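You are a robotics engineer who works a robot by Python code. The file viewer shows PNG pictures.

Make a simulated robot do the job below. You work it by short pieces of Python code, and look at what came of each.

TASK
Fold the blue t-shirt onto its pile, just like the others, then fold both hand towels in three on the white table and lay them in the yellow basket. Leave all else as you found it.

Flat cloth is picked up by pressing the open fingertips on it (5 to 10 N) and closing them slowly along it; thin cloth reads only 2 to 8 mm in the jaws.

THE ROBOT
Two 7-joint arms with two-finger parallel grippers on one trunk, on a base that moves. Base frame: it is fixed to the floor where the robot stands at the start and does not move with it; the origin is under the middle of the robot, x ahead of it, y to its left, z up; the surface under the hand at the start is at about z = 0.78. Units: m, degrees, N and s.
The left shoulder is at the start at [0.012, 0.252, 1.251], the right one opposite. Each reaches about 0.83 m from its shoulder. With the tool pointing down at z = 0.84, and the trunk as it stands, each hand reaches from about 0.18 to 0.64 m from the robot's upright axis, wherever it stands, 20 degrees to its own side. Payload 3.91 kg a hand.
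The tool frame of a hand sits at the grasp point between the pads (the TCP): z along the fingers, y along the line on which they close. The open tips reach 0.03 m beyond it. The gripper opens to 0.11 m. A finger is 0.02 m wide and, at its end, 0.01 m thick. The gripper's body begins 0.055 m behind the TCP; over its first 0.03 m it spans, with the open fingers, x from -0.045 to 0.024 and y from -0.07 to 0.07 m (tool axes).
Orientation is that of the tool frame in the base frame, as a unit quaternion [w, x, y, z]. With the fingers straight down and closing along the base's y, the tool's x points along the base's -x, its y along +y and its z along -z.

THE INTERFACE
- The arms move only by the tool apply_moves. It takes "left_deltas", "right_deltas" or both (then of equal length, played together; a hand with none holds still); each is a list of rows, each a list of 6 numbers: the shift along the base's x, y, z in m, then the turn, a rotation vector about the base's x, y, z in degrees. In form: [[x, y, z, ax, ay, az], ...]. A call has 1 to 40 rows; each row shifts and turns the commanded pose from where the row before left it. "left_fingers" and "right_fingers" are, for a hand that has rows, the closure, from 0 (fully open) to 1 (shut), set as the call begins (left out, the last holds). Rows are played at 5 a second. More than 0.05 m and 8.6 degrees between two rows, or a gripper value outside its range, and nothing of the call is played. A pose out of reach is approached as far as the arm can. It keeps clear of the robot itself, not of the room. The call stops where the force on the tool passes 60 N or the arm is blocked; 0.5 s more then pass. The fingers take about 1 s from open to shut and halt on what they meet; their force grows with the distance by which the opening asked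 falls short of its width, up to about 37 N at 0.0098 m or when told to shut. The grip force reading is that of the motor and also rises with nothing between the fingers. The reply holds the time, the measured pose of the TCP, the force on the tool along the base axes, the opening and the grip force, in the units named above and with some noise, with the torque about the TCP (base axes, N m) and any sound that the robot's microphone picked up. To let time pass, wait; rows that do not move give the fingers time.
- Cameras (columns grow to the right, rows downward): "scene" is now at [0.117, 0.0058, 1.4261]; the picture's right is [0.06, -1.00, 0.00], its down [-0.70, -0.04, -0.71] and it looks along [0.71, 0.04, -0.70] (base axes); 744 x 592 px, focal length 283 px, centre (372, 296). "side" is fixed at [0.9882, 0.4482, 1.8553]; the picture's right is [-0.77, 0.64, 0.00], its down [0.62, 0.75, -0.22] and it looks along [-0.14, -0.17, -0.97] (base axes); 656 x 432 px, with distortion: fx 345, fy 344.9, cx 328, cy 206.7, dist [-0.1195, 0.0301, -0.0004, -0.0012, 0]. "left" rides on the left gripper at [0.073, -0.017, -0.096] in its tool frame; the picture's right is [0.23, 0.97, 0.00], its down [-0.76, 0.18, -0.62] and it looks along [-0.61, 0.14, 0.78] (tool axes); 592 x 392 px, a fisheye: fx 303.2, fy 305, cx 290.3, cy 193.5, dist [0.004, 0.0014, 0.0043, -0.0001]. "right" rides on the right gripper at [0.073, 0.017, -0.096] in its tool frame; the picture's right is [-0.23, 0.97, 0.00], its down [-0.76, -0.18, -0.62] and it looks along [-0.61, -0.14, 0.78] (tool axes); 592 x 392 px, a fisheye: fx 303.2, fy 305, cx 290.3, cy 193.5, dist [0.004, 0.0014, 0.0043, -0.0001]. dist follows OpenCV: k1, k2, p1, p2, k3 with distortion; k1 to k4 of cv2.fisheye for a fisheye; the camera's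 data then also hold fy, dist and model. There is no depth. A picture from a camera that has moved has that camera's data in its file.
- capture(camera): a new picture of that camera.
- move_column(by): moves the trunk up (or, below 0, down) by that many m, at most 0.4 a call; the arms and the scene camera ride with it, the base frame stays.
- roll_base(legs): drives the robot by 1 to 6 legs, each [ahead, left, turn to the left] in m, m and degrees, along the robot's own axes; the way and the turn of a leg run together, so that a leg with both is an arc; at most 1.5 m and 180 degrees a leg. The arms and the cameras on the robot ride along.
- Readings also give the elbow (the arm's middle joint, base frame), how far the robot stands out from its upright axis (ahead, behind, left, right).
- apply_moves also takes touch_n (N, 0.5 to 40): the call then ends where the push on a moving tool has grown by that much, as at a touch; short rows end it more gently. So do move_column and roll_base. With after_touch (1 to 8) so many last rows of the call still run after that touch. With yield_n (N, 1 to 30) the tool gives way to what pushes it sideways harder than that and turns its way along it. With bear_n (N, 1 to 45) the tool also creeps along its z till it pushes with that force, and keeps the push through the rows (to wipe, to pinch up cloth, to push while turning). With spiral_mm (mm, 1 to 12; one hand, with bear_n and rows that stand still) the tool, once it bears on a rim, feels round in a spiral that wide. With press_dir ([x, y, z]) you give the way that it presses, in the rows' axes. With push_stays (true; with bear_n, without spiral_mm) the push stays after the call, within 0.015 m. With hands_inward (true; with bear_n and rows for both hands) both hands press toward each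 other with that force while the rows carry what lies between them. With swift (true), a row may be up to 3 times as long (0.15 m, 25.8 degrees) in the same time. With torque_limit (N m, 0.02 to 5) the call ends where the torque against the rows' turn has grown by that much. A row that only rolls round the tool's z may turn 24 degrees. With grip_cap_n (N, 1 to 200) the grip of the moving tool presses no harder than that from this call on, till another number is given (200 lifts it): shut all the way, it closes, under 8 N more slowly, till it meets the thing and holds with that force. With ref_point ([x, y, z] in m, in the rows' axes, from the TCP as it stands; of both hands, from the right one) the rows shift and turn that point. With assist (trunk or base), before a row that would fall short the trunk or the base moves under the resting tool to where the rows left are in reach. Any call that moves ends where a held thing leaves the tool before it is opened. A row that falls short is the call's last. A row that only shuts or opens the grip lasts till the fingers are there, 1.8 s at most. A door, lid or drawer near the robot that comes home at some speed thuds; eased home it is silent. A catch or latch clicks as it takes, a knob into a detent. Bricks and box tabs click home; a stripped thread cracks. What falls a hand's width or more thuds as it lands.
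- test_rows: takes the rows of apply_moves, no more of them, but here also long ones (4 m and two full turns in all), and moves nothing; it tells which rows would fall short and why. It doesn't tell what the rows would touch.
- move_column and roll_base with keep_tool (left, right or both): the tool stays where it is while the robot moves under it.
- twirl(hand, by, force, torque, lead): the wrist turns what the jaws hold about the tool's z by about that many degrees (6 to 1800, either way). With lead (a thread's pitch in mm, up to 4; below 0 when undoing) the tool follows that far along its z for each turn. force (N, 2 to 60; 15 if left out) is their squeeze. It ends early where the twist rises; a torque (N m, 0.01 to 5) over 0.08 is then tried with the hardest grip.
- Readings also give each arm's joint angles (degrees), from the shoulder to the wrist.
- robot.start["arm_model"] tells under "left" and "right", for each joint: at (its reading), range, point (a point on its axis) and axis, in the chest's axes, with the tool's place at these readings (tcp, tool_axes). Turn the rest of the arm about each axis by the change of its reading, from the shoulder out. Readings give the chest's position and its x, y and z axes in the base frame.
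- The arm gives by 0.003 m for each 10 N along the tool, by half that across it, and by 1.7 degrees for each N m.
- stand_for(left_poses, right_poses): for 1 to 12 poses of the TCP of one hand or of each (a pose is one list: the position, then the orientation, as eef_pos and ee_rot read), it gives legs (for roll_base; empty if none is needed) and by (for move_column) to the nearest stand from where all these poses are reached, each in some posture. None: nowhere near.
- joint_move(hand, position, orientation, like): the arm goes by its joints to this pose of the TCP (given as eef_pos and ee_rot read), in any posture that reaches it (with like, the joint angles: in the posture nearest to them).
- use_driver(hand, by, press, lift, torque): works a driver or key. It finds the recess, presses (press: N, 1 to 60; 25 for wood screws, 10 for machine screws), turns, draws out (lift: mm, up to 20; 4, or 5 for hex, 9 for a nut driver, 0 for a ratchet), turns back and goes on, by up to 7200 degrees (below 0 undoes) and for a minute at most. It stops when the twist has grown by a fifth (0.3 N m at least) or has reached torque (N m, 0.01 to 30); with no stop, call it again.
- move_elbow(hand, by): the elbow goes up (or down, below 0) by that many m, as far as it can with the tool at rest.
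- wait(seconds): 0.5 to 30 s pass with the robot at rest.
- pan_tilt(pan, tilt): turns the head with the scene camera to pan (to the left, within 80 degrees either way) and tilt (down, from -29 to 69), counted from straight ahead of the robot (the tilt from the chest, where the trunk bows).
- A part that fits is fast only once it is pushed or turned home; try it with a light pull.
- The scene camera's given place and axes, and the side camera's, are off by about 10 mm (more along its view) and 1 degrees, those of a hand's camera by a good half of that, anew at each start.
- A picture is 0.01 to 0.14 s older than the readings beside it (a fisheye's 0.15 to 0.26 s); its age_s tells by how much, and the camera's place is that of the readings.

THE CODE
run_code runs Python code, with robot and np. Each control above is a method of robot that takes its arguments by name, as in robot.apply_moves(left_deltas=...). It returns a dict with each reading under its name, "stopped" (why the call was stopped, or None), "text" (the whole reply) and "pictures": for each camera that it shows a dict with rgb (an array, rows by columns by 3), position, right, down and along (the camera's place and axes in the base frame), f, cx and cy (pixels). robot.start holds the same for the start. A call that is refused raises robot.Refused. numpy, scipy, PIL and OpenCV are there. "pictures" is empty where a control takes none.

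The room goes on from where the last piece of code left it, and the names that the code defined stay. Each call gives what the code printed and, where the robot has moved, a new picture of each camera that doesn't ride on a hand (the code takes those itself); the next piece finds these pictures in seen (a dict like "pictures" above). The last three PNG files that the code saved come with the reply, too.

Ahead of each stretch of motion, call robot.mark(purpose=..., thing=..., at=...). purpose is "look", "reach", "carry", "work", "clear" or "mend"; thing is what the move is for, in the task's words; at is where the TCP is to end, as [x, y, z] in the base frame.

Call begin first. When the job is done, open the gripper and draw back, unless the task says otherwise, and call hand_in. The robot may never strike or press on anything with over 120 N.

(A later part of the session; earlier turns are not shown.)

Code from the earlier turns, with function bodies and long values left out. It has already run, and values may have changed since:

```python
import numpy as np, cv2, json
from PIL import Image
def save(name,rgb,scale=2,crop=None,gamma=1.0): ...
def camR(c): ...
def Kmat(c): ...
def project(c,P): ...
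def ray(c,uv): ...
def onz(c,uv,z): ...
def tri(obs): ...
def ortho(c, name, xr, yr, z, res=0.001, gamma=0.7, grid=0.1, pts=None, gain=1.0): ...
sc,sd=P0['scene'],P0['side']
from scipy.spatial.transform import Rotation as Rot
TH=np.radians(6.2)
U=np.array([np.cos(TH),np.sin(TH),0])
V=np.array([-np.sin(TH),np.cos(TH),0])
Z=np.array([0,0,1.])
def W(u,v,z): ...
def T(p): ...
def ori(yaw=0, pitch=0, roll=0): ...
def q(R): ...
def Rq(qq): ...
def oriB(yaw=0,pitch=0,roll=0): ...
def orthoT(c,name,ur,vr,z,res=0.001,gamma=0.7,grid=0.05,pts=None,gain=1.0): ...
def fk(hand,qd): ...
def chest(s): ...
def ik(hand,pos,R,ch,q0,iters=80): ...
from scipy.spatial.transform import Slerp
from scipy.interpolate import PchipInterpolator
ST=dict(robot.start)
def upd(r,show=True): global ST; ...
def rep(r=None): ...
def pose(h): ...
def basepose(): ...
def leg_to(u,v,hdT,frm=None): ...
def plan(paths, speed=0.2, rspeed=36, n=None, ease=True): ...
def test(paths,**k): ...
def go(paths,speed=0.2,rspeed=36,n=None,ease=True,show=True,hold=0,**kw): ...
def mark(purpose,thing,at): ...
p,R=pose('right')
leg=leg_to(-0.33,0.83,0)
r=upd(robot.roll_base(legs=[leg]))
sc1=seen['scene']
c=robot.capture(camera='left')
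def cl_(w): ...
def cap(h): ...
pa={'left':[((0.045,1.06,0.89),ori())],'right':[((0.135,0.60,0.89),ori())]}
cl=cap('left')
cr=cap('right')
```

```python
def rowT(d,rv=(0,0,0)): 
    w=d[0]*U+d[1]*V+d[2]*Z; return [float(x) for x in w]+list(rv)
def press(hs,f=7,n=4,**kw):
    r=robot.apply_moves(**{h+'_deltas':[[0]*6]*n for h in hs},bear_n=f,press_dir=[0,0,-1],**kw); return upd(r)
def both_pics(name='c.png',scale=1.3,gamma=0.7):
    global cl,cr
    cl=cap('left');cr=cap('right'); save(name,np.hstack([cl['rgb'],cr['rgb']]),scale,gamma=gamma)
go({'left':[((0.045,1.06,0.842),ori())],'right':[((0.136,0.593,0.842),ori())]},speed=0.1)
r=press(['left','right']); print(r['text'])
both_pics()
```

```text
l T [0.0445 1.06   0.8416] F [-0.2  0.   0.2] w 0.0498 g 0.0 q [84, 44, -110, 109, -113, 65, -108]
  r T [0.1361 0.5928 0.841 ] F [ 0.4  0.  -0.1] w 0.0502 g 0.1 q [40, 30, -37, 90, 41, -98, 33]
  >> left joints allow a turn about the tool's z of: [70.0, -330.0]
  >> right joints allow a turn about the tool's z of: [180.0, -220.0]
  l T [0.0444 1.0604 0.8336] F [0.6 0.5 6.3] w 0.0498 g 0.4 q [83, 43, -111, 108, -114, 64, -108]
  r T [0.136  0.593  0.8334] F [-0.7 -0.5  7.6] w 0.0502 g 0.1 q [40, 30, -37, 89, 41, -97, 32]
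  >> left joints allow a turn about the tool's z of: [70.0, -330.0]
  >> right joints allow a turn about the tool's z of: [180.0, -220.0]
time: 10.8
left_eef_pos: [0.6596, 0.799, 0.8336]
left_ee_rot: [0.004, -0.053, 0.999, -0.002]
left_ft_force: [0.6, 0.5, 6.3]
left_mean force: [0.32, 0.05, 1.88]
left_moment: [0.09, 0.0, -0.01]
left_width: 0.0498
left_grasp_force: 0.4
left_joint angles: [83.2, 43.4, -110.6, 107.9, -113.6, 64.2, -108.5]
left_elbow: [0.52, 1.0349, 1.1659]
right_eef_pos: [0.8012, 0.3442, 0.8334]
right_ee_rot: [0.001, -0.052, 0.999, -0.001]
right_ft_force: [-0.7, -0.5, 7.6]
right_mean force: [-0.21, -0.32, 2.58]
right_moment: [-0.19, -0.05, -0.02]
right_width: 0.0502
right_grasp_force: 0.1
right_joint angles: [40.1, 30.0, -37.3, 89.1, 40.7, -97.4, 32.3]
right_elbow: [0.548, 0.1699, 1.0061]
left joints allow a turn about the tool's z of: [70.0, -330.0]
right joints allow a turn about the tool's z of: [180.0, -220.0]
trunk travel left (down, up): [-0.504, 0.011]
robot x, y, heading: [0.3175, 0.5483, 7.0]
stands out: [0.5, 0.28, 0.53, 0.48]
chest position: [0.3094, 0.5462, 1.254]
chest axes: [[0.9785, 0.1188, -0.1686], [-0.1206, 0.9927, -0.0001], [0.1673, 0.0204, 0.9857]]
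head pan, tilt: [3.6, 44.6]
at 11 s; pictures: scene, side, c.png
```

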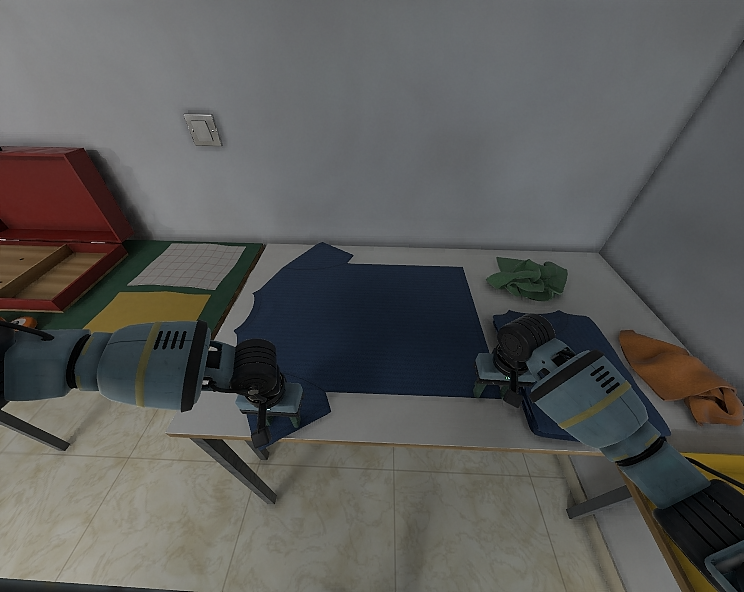

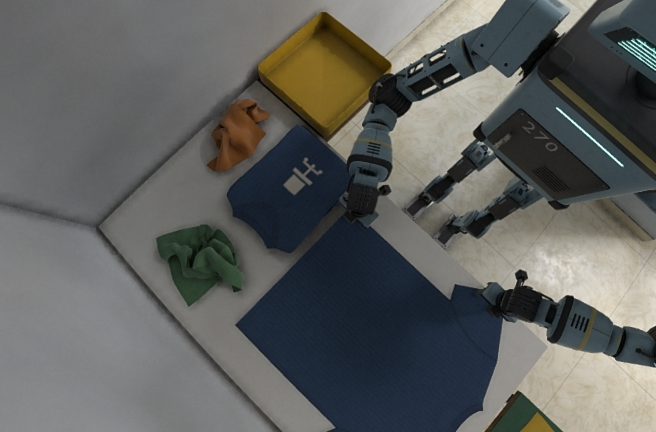

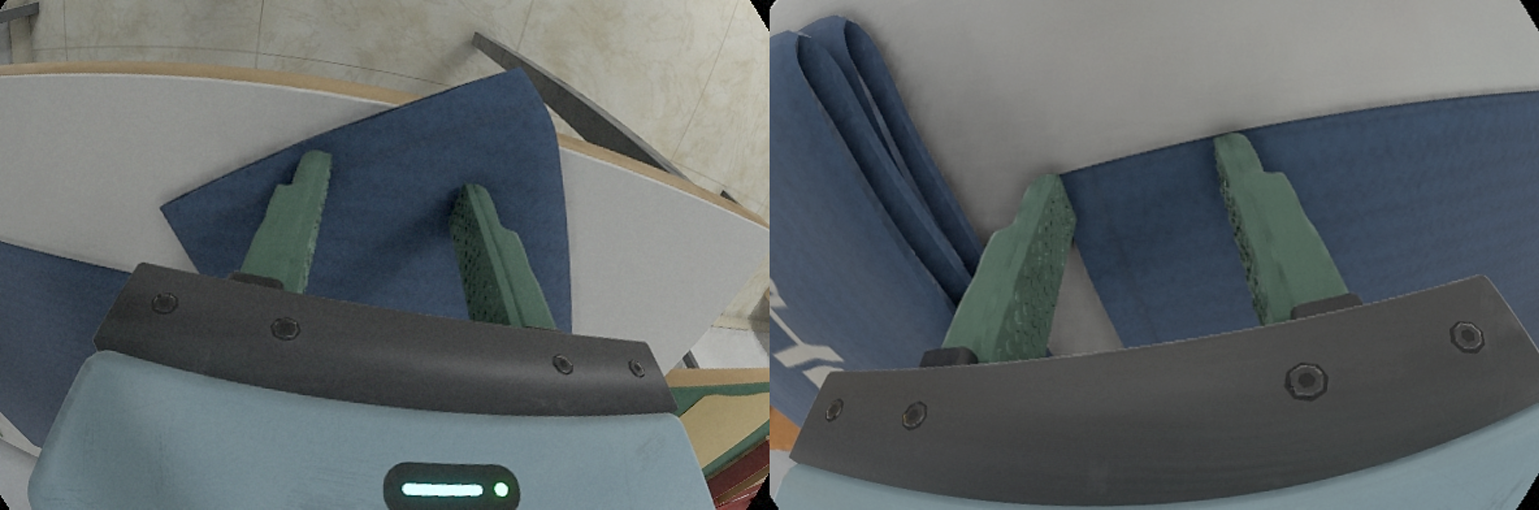

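```python
ZT=0.802
def close(shifts,f=7,step=0.013,show=True):
    # shifts: {hand: total TCP shift in table axes while the jaws close}
    w0={h:ST[h+'_width'] for h in shifts}; n=int(np.ceil(max(w0.values())/step))
    for i in range(1,n+1):
        kw={}
        for h,d in shifts.items():
            kw[h+'_deltas']=[rowT(np.array(d,float)/n)]+([[0]*6]*2 if i==n else [])
            kw[h+'_fingers']=1.0 if i==n else cl_(w0[h]*(1-i/n))
        r=upd(robot.apply_moves(bear_n=f,press_dir=[0,0,-1],**kw),False)
        if show: print(i,ST['time'],[(ST[h+'_width'],ST[h+'_ft_force'][2],ST[h+'_eef_pos'][2]) for h in shifts],r['stopped'])
    rep(r); return r
close({'left':(0,-0.005,0),'right':(0,0.018,0)})
both_pics()
```

```text
1 11.9 [(0.0365, 5.9, 0.8334), (0.0357, 7.0, 0.8335)] None
2 13.0 [(0.0239, 7.6, 0.8334), (0.0236, 6.3, 0.8335)] None
3 13.8 [(0.0118, 4.7, 0.8337), (0.011, 6.7, 0.8335)] None
4 14.7 [(0.0046, 6.9, 0.8336), (0.0042, 7.7, 0.8335)] None
  l T [0.045  1.0549 0.8336] F [0.9 1.5 6.9] w 0.0046 g 10.3 q [83, 42, -110, 108, -114, 64, -108]
  r T [0.1363 0.6103 0.8335] F [ 0.7 -1.7  7.7] w 0.0042 g 13.3 q [41, 28, -38, 89, 39, -98, 34]
  >> left joints allow a turn about the tool's z of: [70.0, -330.0]
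  >> right joints allow a turn about the tool's z of: [180.0, -220.0]
at 15 s; pictures: scene, side, c.png
```

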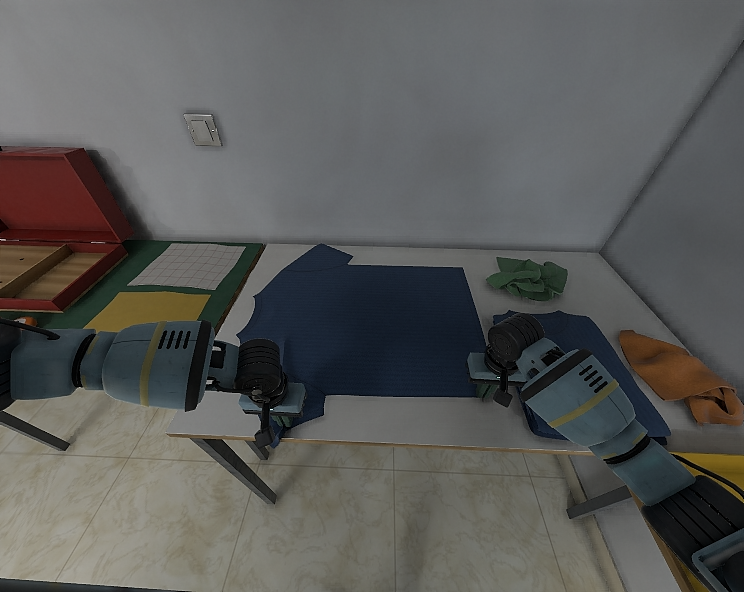

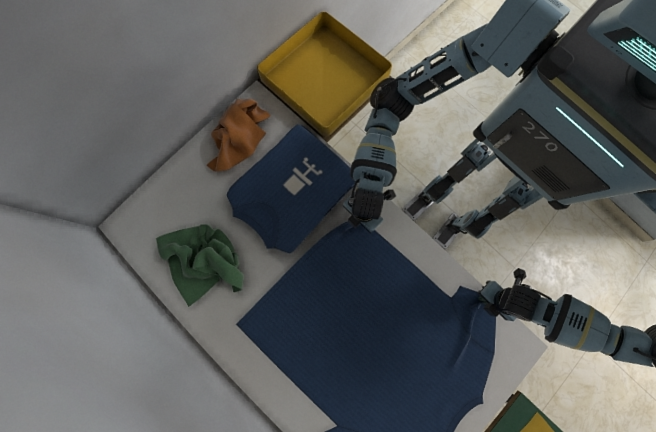

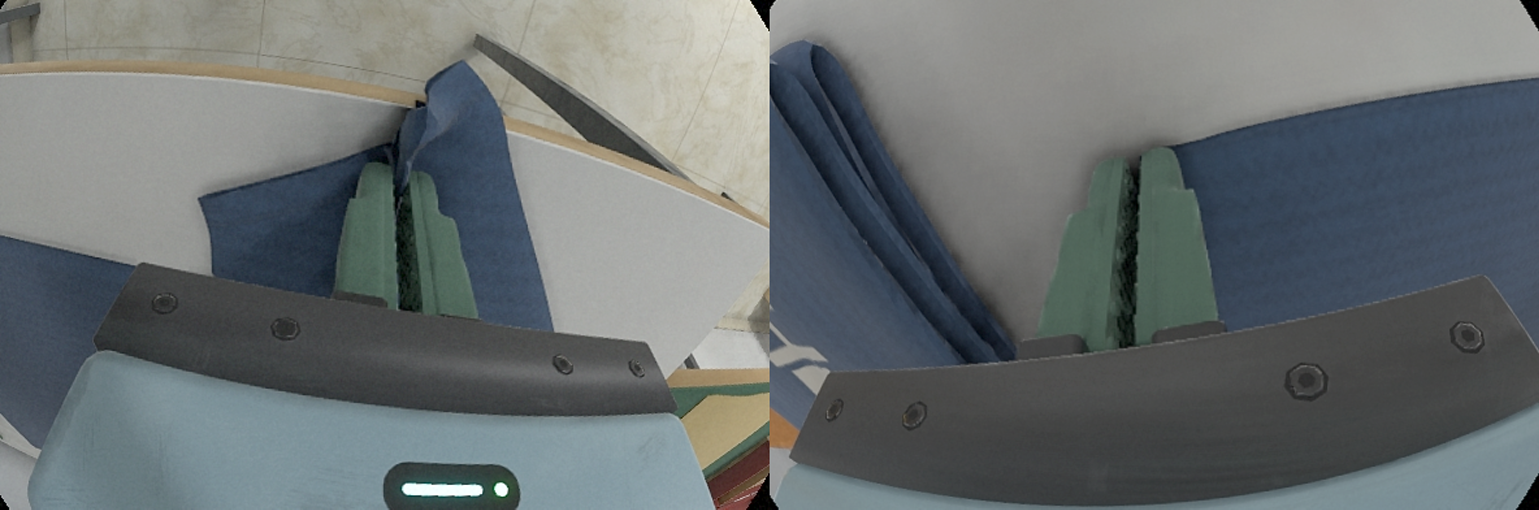

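```python
def side(name='s.png',ur=(-0.2,0.78),vr=(0.15,1.4),z=None,res=0.001,**k):
    global sd
    sd=cap('side'); return orthoT(sd,name,ur,vr,z or ZT,res=res,gamma=0.6,**k)
def scene(name='sc.png',ur=(-0.2,0.78),vr=(0.15,1.4),z=None,res=0.001,**k):
    global sc
    sc=cap('scene'); return orthoT(sc,name,ur,vr,z or ZT,res=res,gamma=0.55,**k)
pa={'left':[((0.035,1.053,0.85),ori()),((-0.115,1.053,0.853),ori())],'right':[((0.126,0.609,0.85),ori()),((-0.024,0.609,0.853),ori())]}
test(pa)
mark('work','blue t-shirt',(-0.024,0.609,0.853))
go(pa,speed=0.1)
side();scene();both_pics()
```

```text
test 6 rows: every row is in reach
  l T [-0.1155  1.0535  0.8495] F [ 0.5 -0.3 -0.1] w 0.0046 g 10.2 q [77, 50, -117, 137, -134, 73, -84]
  r T [-0.0245  0.6098  0.8504] F [ 0.3  0.6 -0.2] w 0.0038 g 13.8 q [19, 40, -35, 124, 39, -103, 49]
  >> left joints allow a turn about the tool's z of: [100.0, -310.0]
  >> right joints allow a turn about the tool's z of: [140.0, -240.0]
at 17 s; pictures: scene, side, s.png, sc.png, c.png
```

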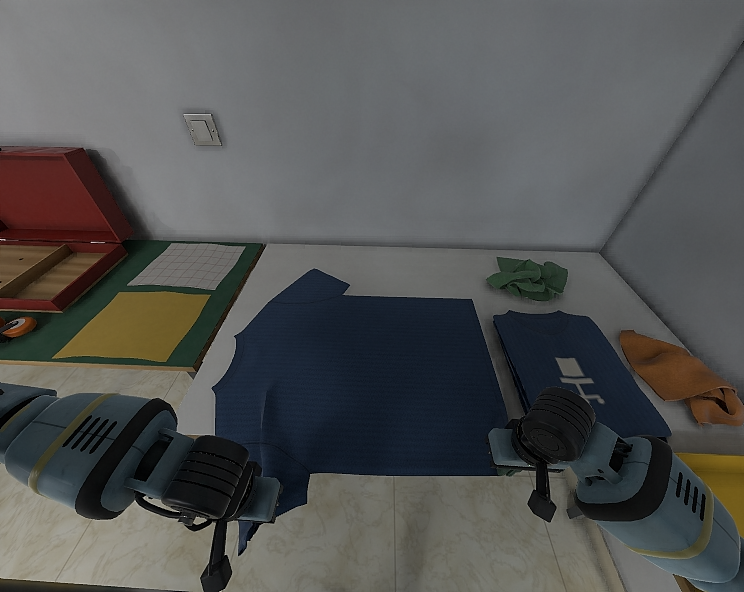

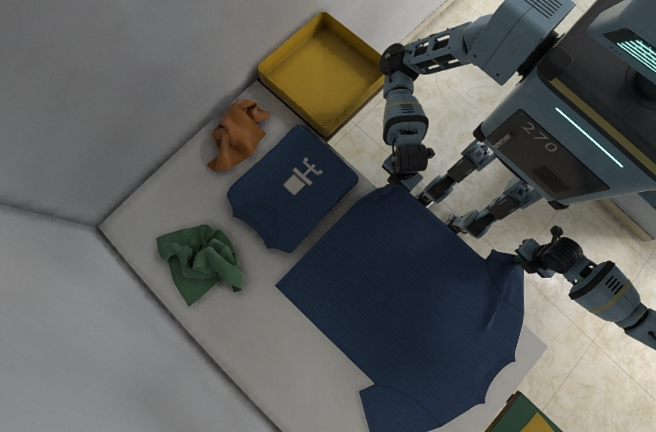

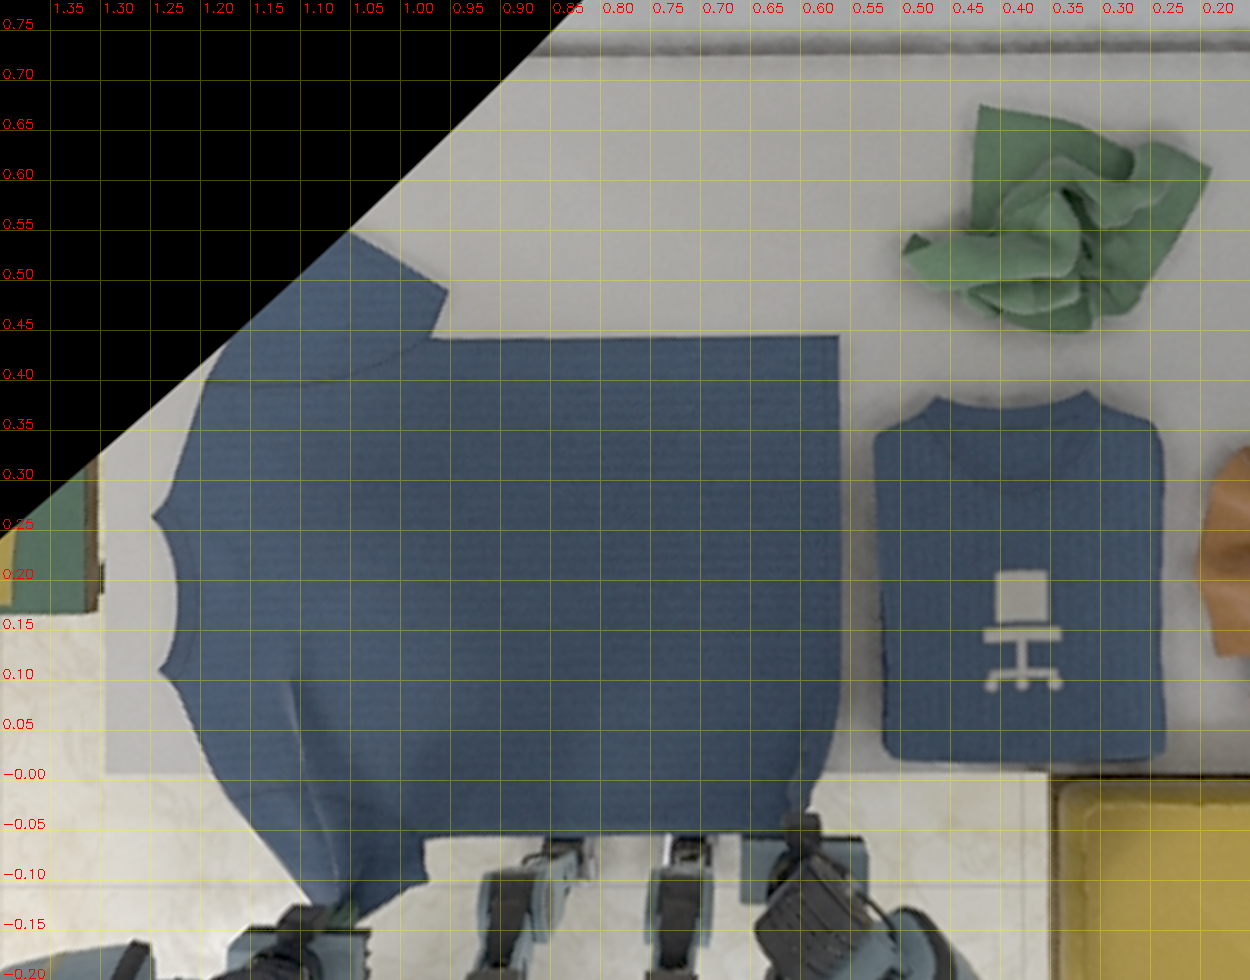

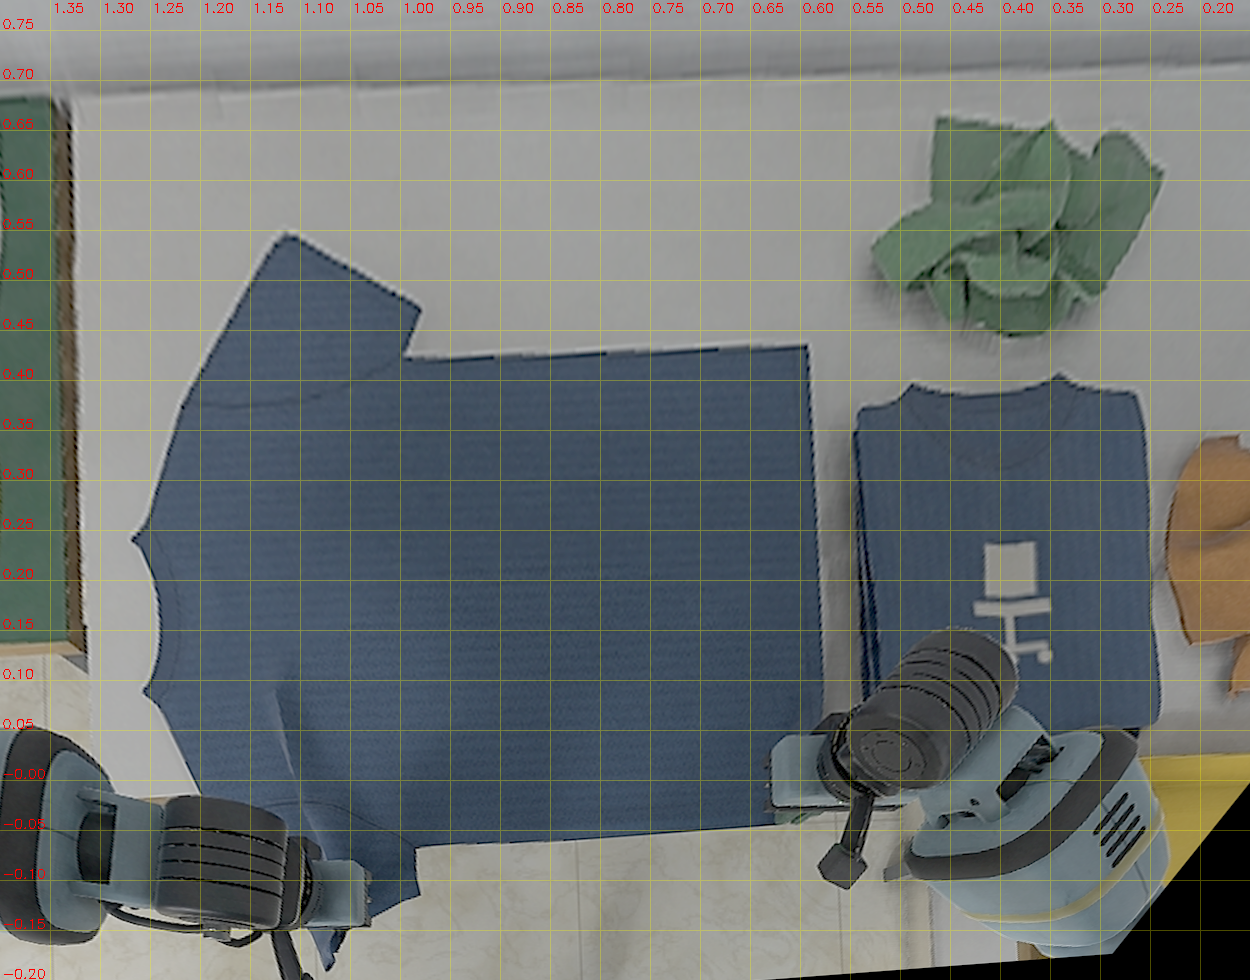

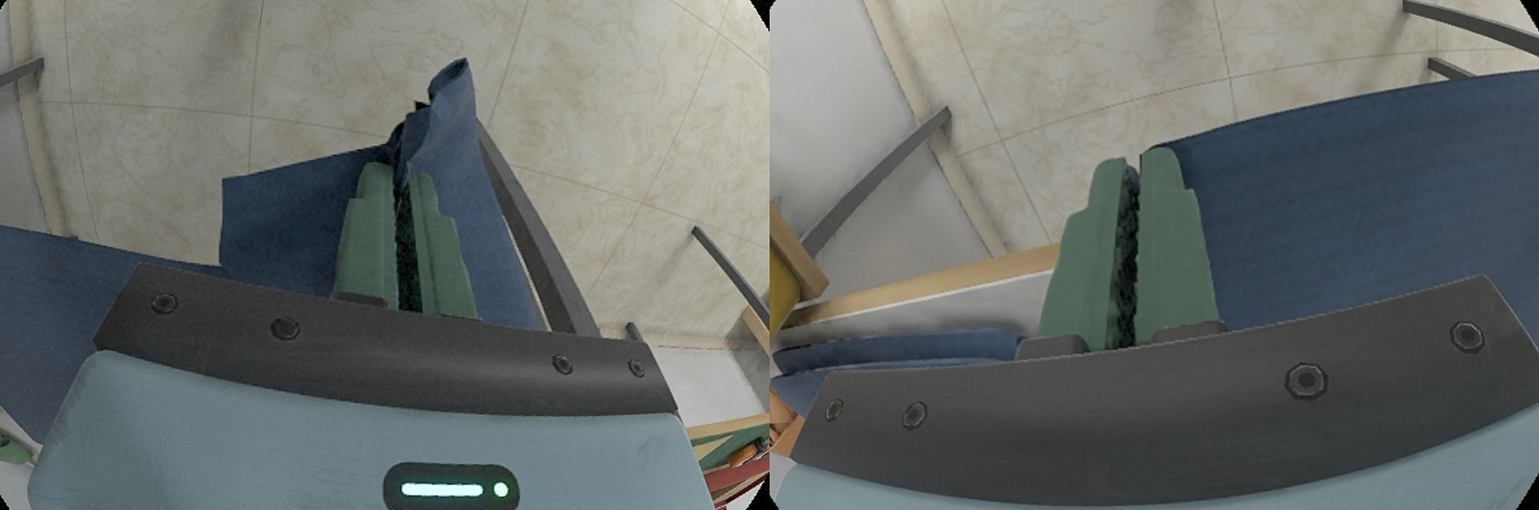

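```python
save('a.png',sd['rgb'],5,crop=(380,0,656,280),gamma=0.55); print(basepose())
```

```text
(np.float64(-0.32279139342140184), np.float64(0.848121958407557), np.float64(0.7999999999999998))
at 17 s; pictures: a.png
```

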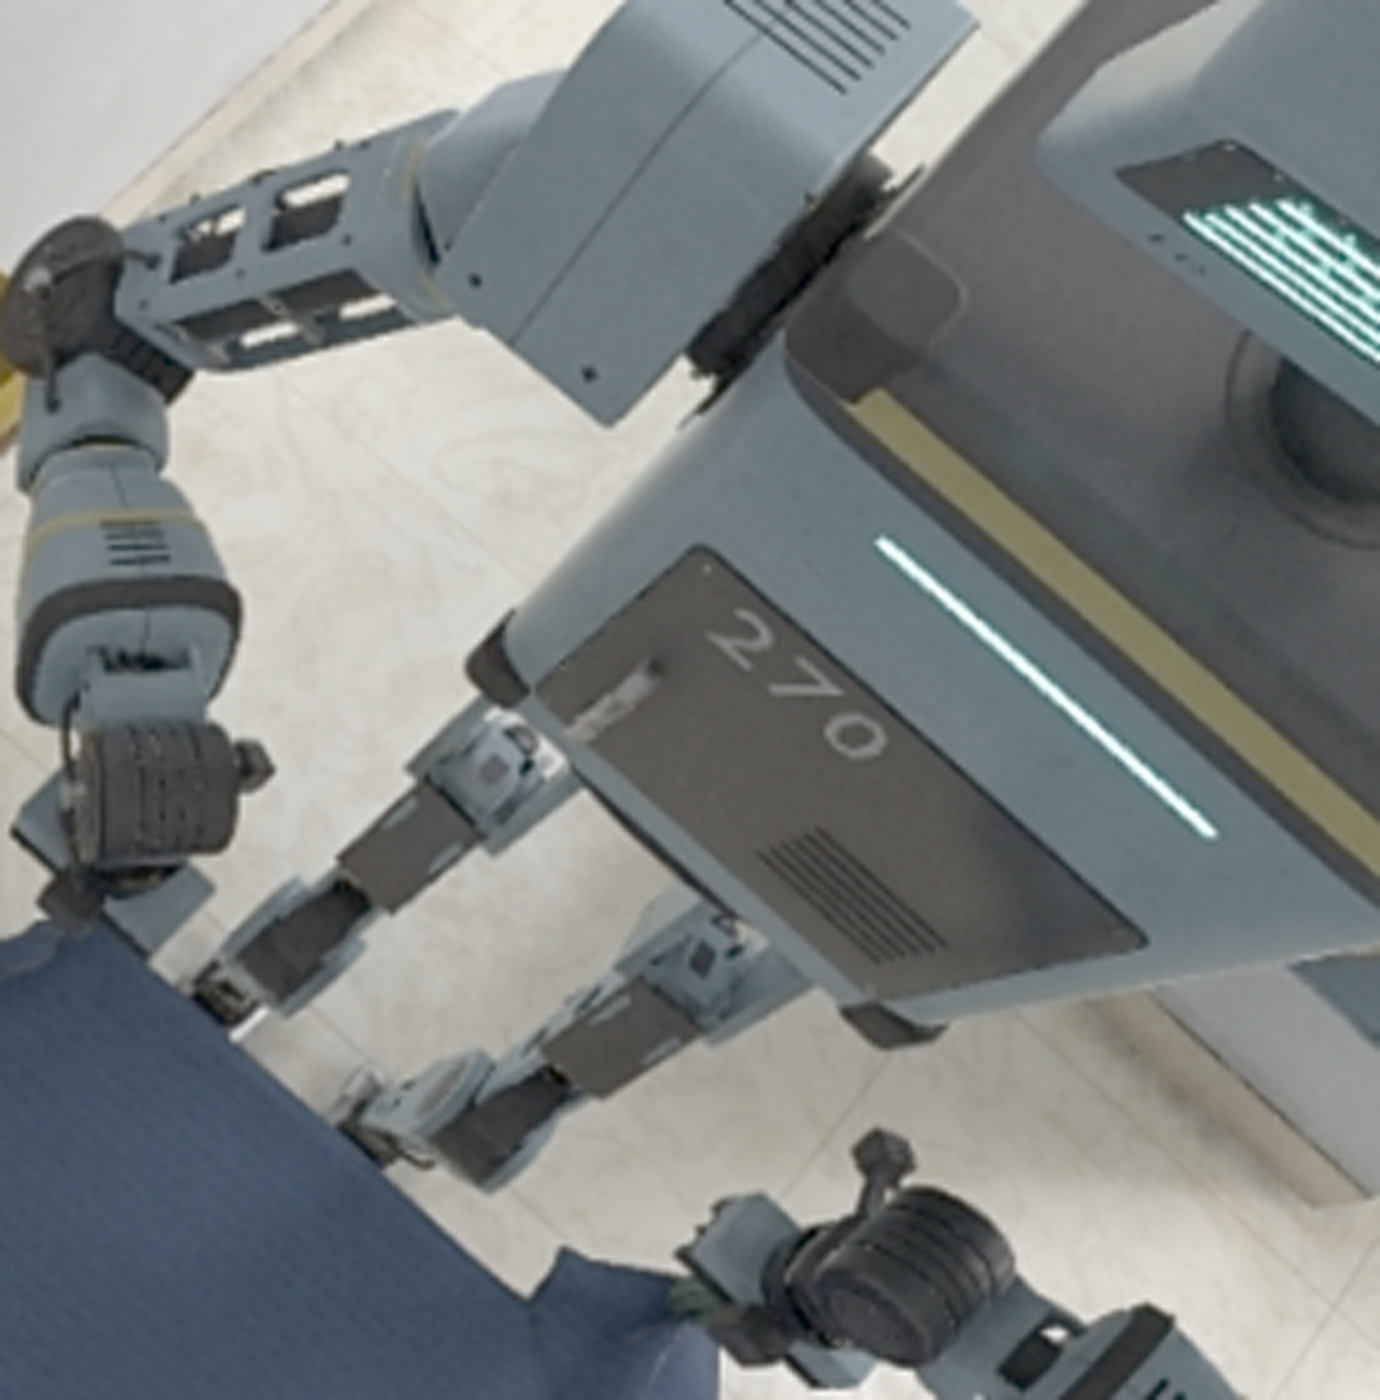

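```python
from scipy.optimize import least_squares
x0,y0,hd=ST['robot x, y, heading']; a=np.radians(hd); A=np.array([np.cos(a),np.sin(a),0]);L=np.array([-np.sin(a),np.cos(a),0])
def sym(pr,pl):
    pr=np.array(pr)/5+[380,0]; pl=np.array(pl)/5+[380,0]
    f=lambda s: (project(sd,[np.array([x0,y0,0])+s[0]*A-s[1]*L+s[2]*Z,np.array([x0,y0,0])+s[0]*A+s[1]*L+s[2]*Z])-[pr,pl]).ravel()
    r=least_squares(f,[0.1,0.1,1.0]); return r.x,r.fun
for nm,pr,pl in (('plate low',(530,692),(880,998)),('plate top',(702,545),(1148,942)),('waist',(468,668),(888,1048)),('hip',(490,770),(703,962)),('thigh',(365,885),(578,1080)),('knee',(262,985),(467,1178))):
    print(nm,sym(pr,pl))
def tcp(tip,R):
    z=R.as_matrix()[:,2]; return np.array(tip,float)-0.03*np.array([z@U,z@V,z@Z])
def chest_at(u,v,hdT,dz=0,bow=9.7,dx=-0.007):
    Rz=Rot.from_euler('z',hdT+np.degrees(TH),degrees=True)
    return W(u,v,1.254+dz)+Rz.apply([dx,0,0]),(Rz*Rot.from_euler('y',bow,degrees=True)).as_matrix()
def simpath(h,wps,ch,q0=None):
    qd=np.array(q0 if q0 is not None else ST[h+'_joint angles'],float)
    for p,R in wps:
        qd,e,ea,el=ik(h,W(*p),R,ch,qd); print('  ',h[0],np.round(p,3),qd.round(0),'err %.3f %.1f'%(e,ea),T(el).round(2))
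uf=0.066
def arc(d,v,phis,pit):
    out=[]
    for ph,p in zip(phis,pit):
        k=np.interp(ph,[0,45,90,135,180],[1,0.88,0.9,0.88,0.95]); R=ori(0,p)
        out.append((tcp((uf-d*k*np.cos(np.radians(ph)),v,ZT+0.015+d*k*np.sin(np.radians(ph))),R),R))
    return out
for h,d,v in (('left',0.181,1.053),('right',0.09,0.607)):
    simpath(h,arc(d,v,[30,60,90],[-5,-15,-25]),chest(ST))
    simpath(h,arc(d,v,[90,120,150,180],[-25,-35,-45,-45]),chest_at(-0.18,0.845,0))
```

```text
plate low (array([0.0516, 0.1299, 0.9682]), array([-0.1938,  0.2306,  0.1953, -0.2208]))
plate top (array([0.0969, 0.1279, 1.1989]), array([-0.7989,  0.9715,  0.8039, -0.9143]))
waist (array([0.0437, 0.1645, 0.9297]), array([-0.8443,  1.0086,  0.8515, -0.9574]))
hip (array([-0.0432,  0.101 ,  0.7227]), array([-0.3929,  0.4616,  0.3942, -0.4496]))
thigh (array([0.0378, 0.1083, 0.6186]), array([-0.4088,  0.4718,  0.4087, -0.4607]))
knee (array([0.116 , 0.1117, 0.521 ]), array([-0.5443,  0.6181,  0.5422, -0.6053]))
   l [-0.076  1.053  0.93 ] [  80.   54.  -99.  137. -111.   83.  -95.] err 0.000 0.0 [-0.11  1.35  1.17]
   l [-0.006  1.053  0.985] [  94.   49.  -99.  121.  -86.   85. -109.] err 0.000 0.0 [-0.08  1.33  1.22]
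   l [0.079 1.053 1.007] [  99.   38. -101.   94.  -71.   93. -126.] err 0.000 0.0 [-0.04  1.28  1.24]
   l [0.079 1.053 1.007] [  95.   52.  -99.  128.  -76.   88. -106.] err 0.000 0.0 [0.06 1.34 1.23]
   l [0.163 1.053 0.981] [  94.   41. -102.  100.  -67.   94. -123.] err 0.000 0.0 [0.1  1.3  1.22]
   l [0.229 1.053 0.92 ] [  87.   27. -104.   67.  -64.  102. -141.] err 0.000 0.0 [0.13 1.22 1.17]
   l [0.259 1.053 0.838] [  76.   13.  -99.   36.  -74.  104. -157.] err 0.000 0.0 [0.13 1.14 1.11]
   r [-0.003  0.607  0.888] [ 69.  56. -87. 122.  68. -82.  68.] err 0.000 0.0 [-0.12  0.34  1.14]
   r [0.034 0.607 0.915] [ 81.  51. -93. 110.  86. -85.  60.] err 0.000 0.0 [-0.08  0.36  1.17]
   r [0.079 0.607 0.925] [ 86.  43. -97.  91.  99. -91.  49.] err 0.000 0.0 [-0.05  0.4   1.19]
   r [0.079 0.607 0.925] [ 79.  55. -95. 123.  91. -87.  67.] err 0.000 0.0 [0.03 0.34 1.17]
   r [0.123 0.607 0.911] [ 81.  47. -98. 104. 102. -91.  56.] err 0.000 0.0 [0.07 0.37 1.17]
   r [0.158 0.607 0.879] [  79.   38. -101.   84.  109.  -97.   45.] err 0.000 0.0 [0.09 0.41 1.15]
   r [0.173 0.607 0.838] [ 75.  33. -99.  73. 105. -97.  40.] err 0.000 0.0 [0.1  0.44 1.12]
at 17 s; pictures: none, as the robot has not moved
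```

```python
pa={'left':arc(0.181,1.053,[30,60,100],[-5,-15,-28]),'right':arc(0.09,0.607,[30,60,100],[-5,-15,-28])}
r=test(pa,speed=0.15)
mark('work','blue t-shirt',(0.165,0.607,0.84))
go(pa,speed=0.15)
r=upd(robot.roll_base(legs=[leg_to(-0.14,0.84,0)],keep_tool='both')); print(basepose())
side();both_pics()
```

```text
test 11 rows: every row is in reach
  l T [0.1074 1.0528 1.0035] F [-0.1  0.  -0.2] w 0.0046 g 9.7 q [97, 34, -100, 83, -70, 97, -131]
  r T [0.0947 0.6066 0.922 ] F [ 0.   0.4 -0.3] w 0.0038 g 13.1 q [67, 37, -67, 83, 84, -110, 45]
  >> left joints allow a turn about the tool's z of: [40.0, -320.0]
  >> right joints allow a turn about the tool's z of: [120.0, -210.0]
  l T [0.1095 1.0501 1.0028] F [ 0.  -0.3 -0.3] w 0.0046 g 9.6 q [96, 53, -102, 128, -74, 87, -107]
  r T [0.0924 0.6043 0.9211] F [ 0.2  0.6 -0.2] w 0.0038 g 13.3 q [52, 53, -66, 124, 85, -103, 68]
(np.float64(-0.1412926625439842), np.float64(0.8419843131028224), np.float64(-0.40000000000000036))
at 26 s; pictures: scene, side, s.png, c.png
```

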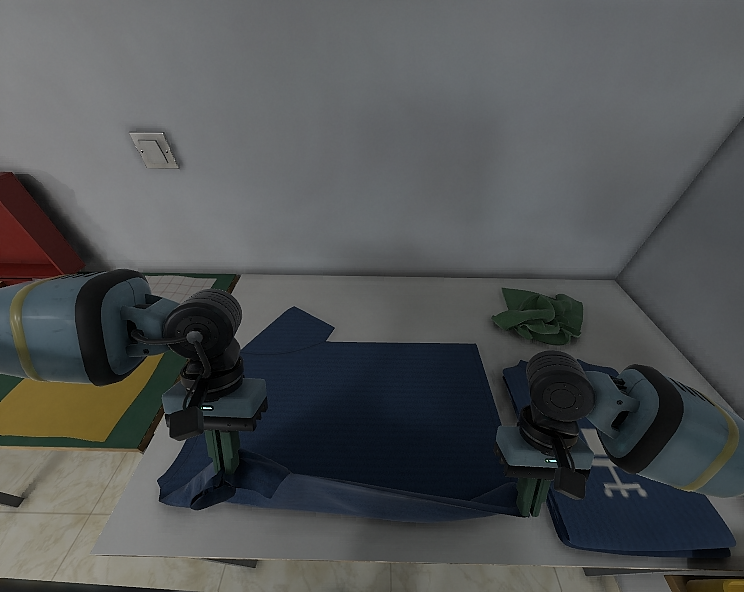

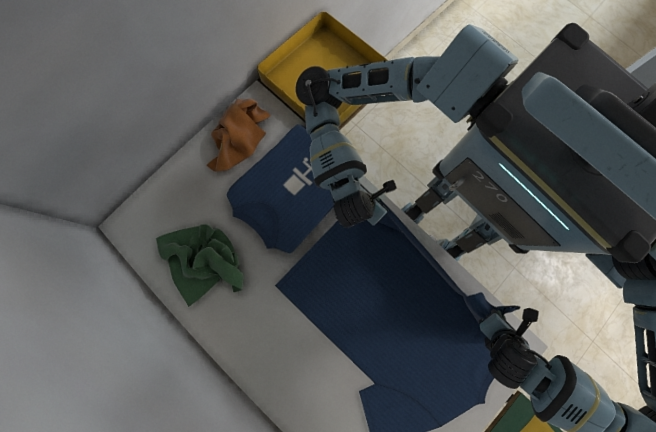

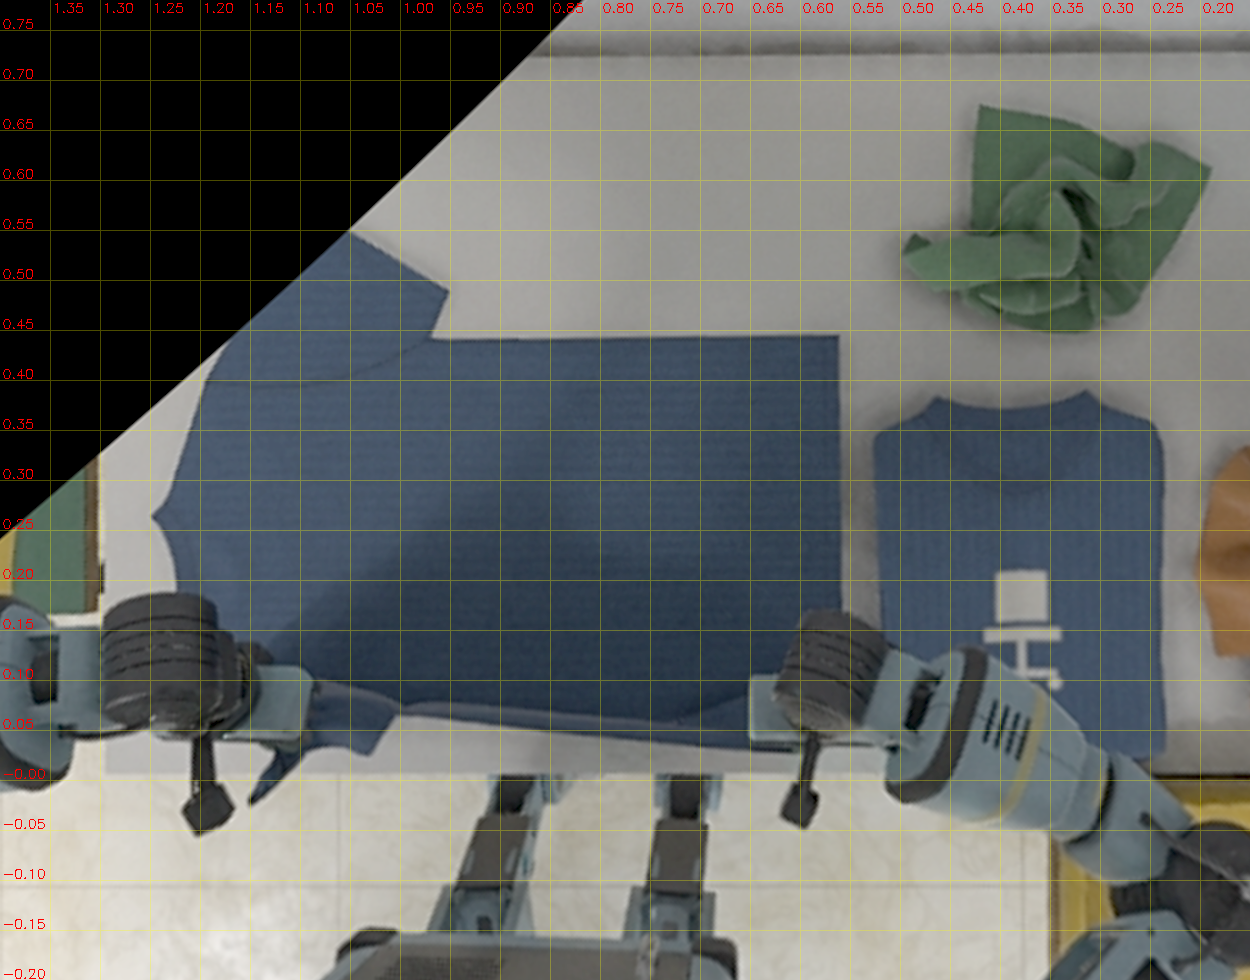

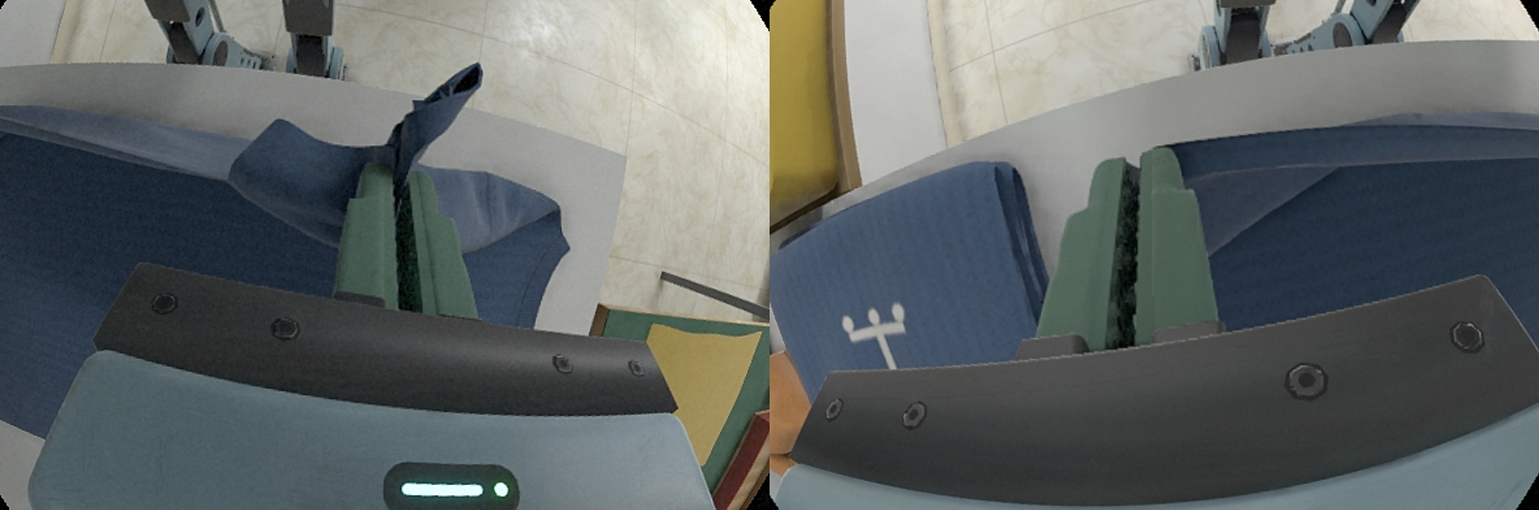

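```python
def wp(tip,yaw=0,pitch=0,roll=0):
    R=ori(yaw,pitch,roll); return (tcp(tip,R),R)
pa={'left':[wp((0.16,1.053,0.925),0,-42),wp((0.205,1.053,0.845),0,-55)],'right':[wp((0.115,0.605,0.872),0,-42),wp((0.135,0.603,0.835),0,-55)]}
r=test(pa,speed=0.15)
if 'every row' in r['text']:
    go(pa,speed=0.15)
    side(ur=(-0.1,0.6));scene(ur=(-0.1,0.6));both_pics()
```

```text
test 8 rows: every row is in reach
  l T [0.2285 1.0522 0.8624] F [-0.3 -0.1 -0.1] w 0.0046 g 10.4 q [79, 25, -106, 60, -62, 104, -145]
  r T [0.1587 0.6032 0.8523] F [-0.2  0.9 -0.1] w 0.0038 g 13.6 q [66, 36, -90, 79, 105, -106, 45]
  >> left joints allow a turn about the tool's z of: [30.0, -330.0]
  >> right joints allow a turn about the tool's z of: [130.0, -220.0]
at 29 s; pictures: scene, side, s.png, sc.png, c.png
```

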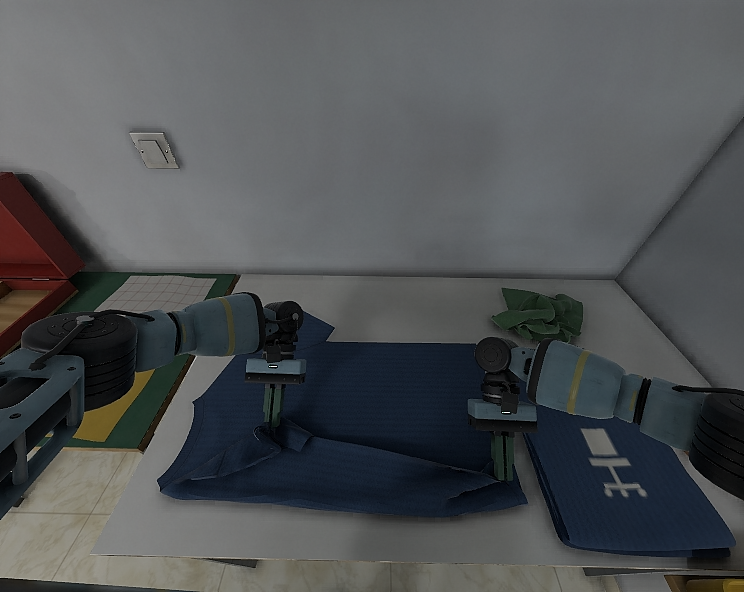

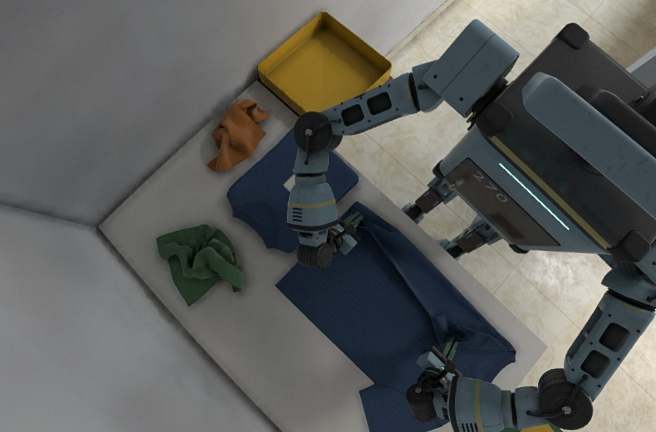

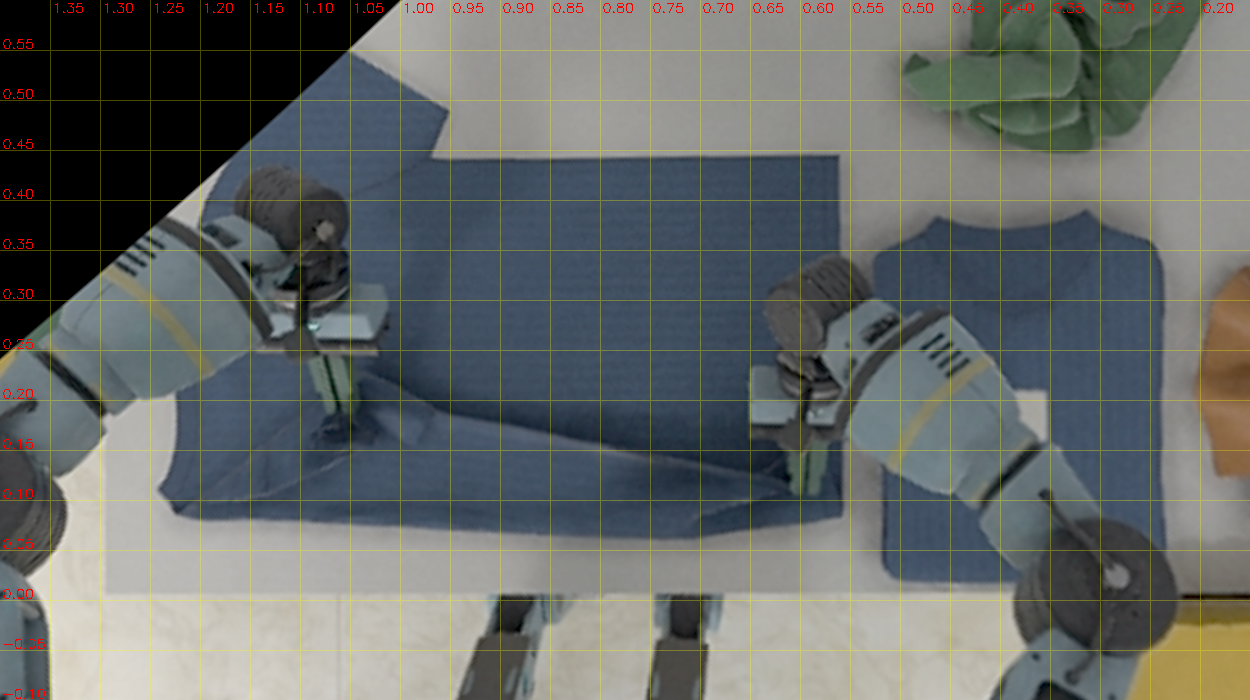

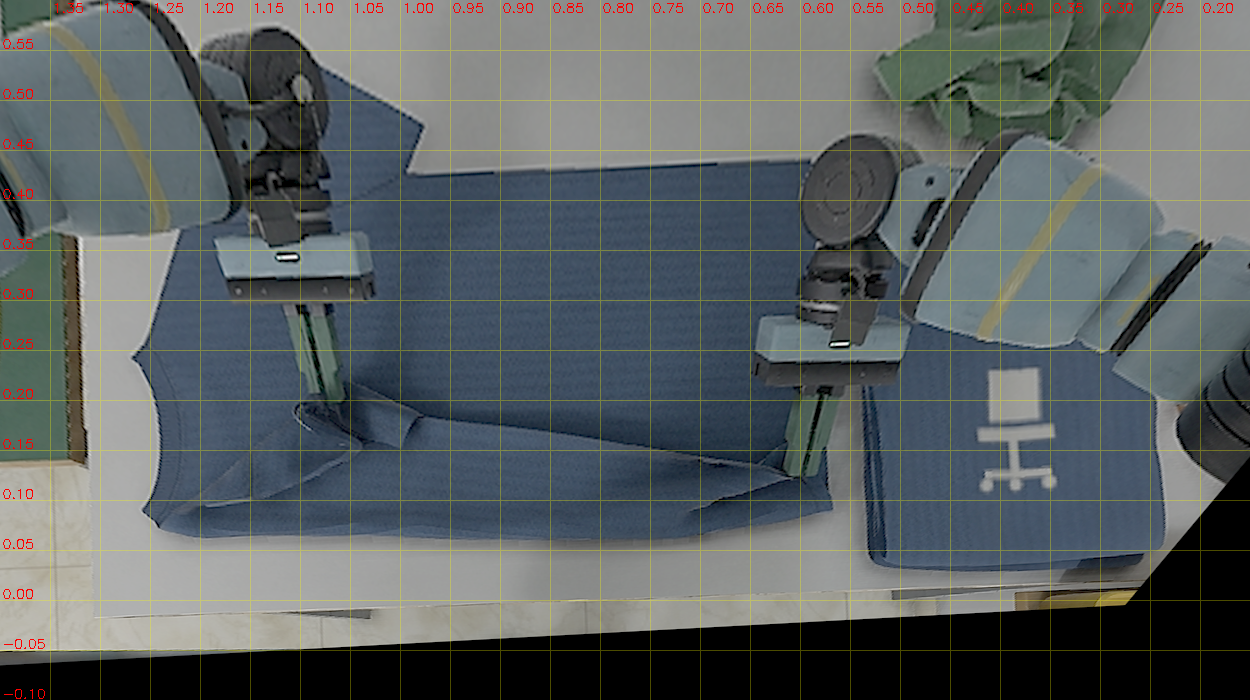

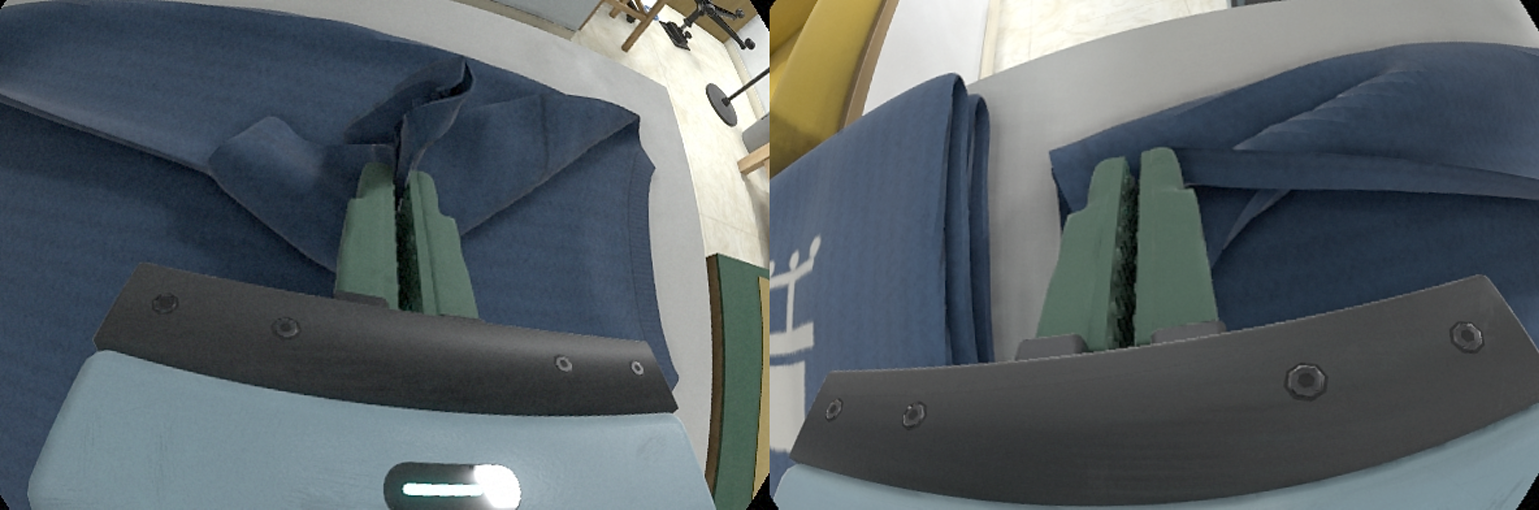

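```python
pa={'left':[wp((0.16,1.055,0.84),0,-60)],'right':[wp((0.112,0.598,0.828),0,-60)]}
r=test(pa,speed=0.08)
if 'every row' in r['text']:
    go(pa,speed=0.08)
    side(ur=(-0.1,0.6));scene(ur=(-0.1,0.6));both_pics()
```

```text
test 4 rows: every row is in reach
  l T [0.1862 1.0551 0.8552] F [ 0.1 -0.2 -0.1] w 0.0046 g 10.2 q [76, 28, -107, 67, -61, 104, -141]
  r T [0.139  0.5979 0.8437] F [0.4 1.2 0.2] w 0.0038 g 13.4 q [67, 35, -95, 78, 109, -106, 44]
  >> left joints allow a turn about the tool's z of: [30.0, -330.0]
  >> right joints allow a turn about the tool's z of: [130.0, -210.0]
at 33 s; pictures: scene, side, s.png, sc.png, c.png
```

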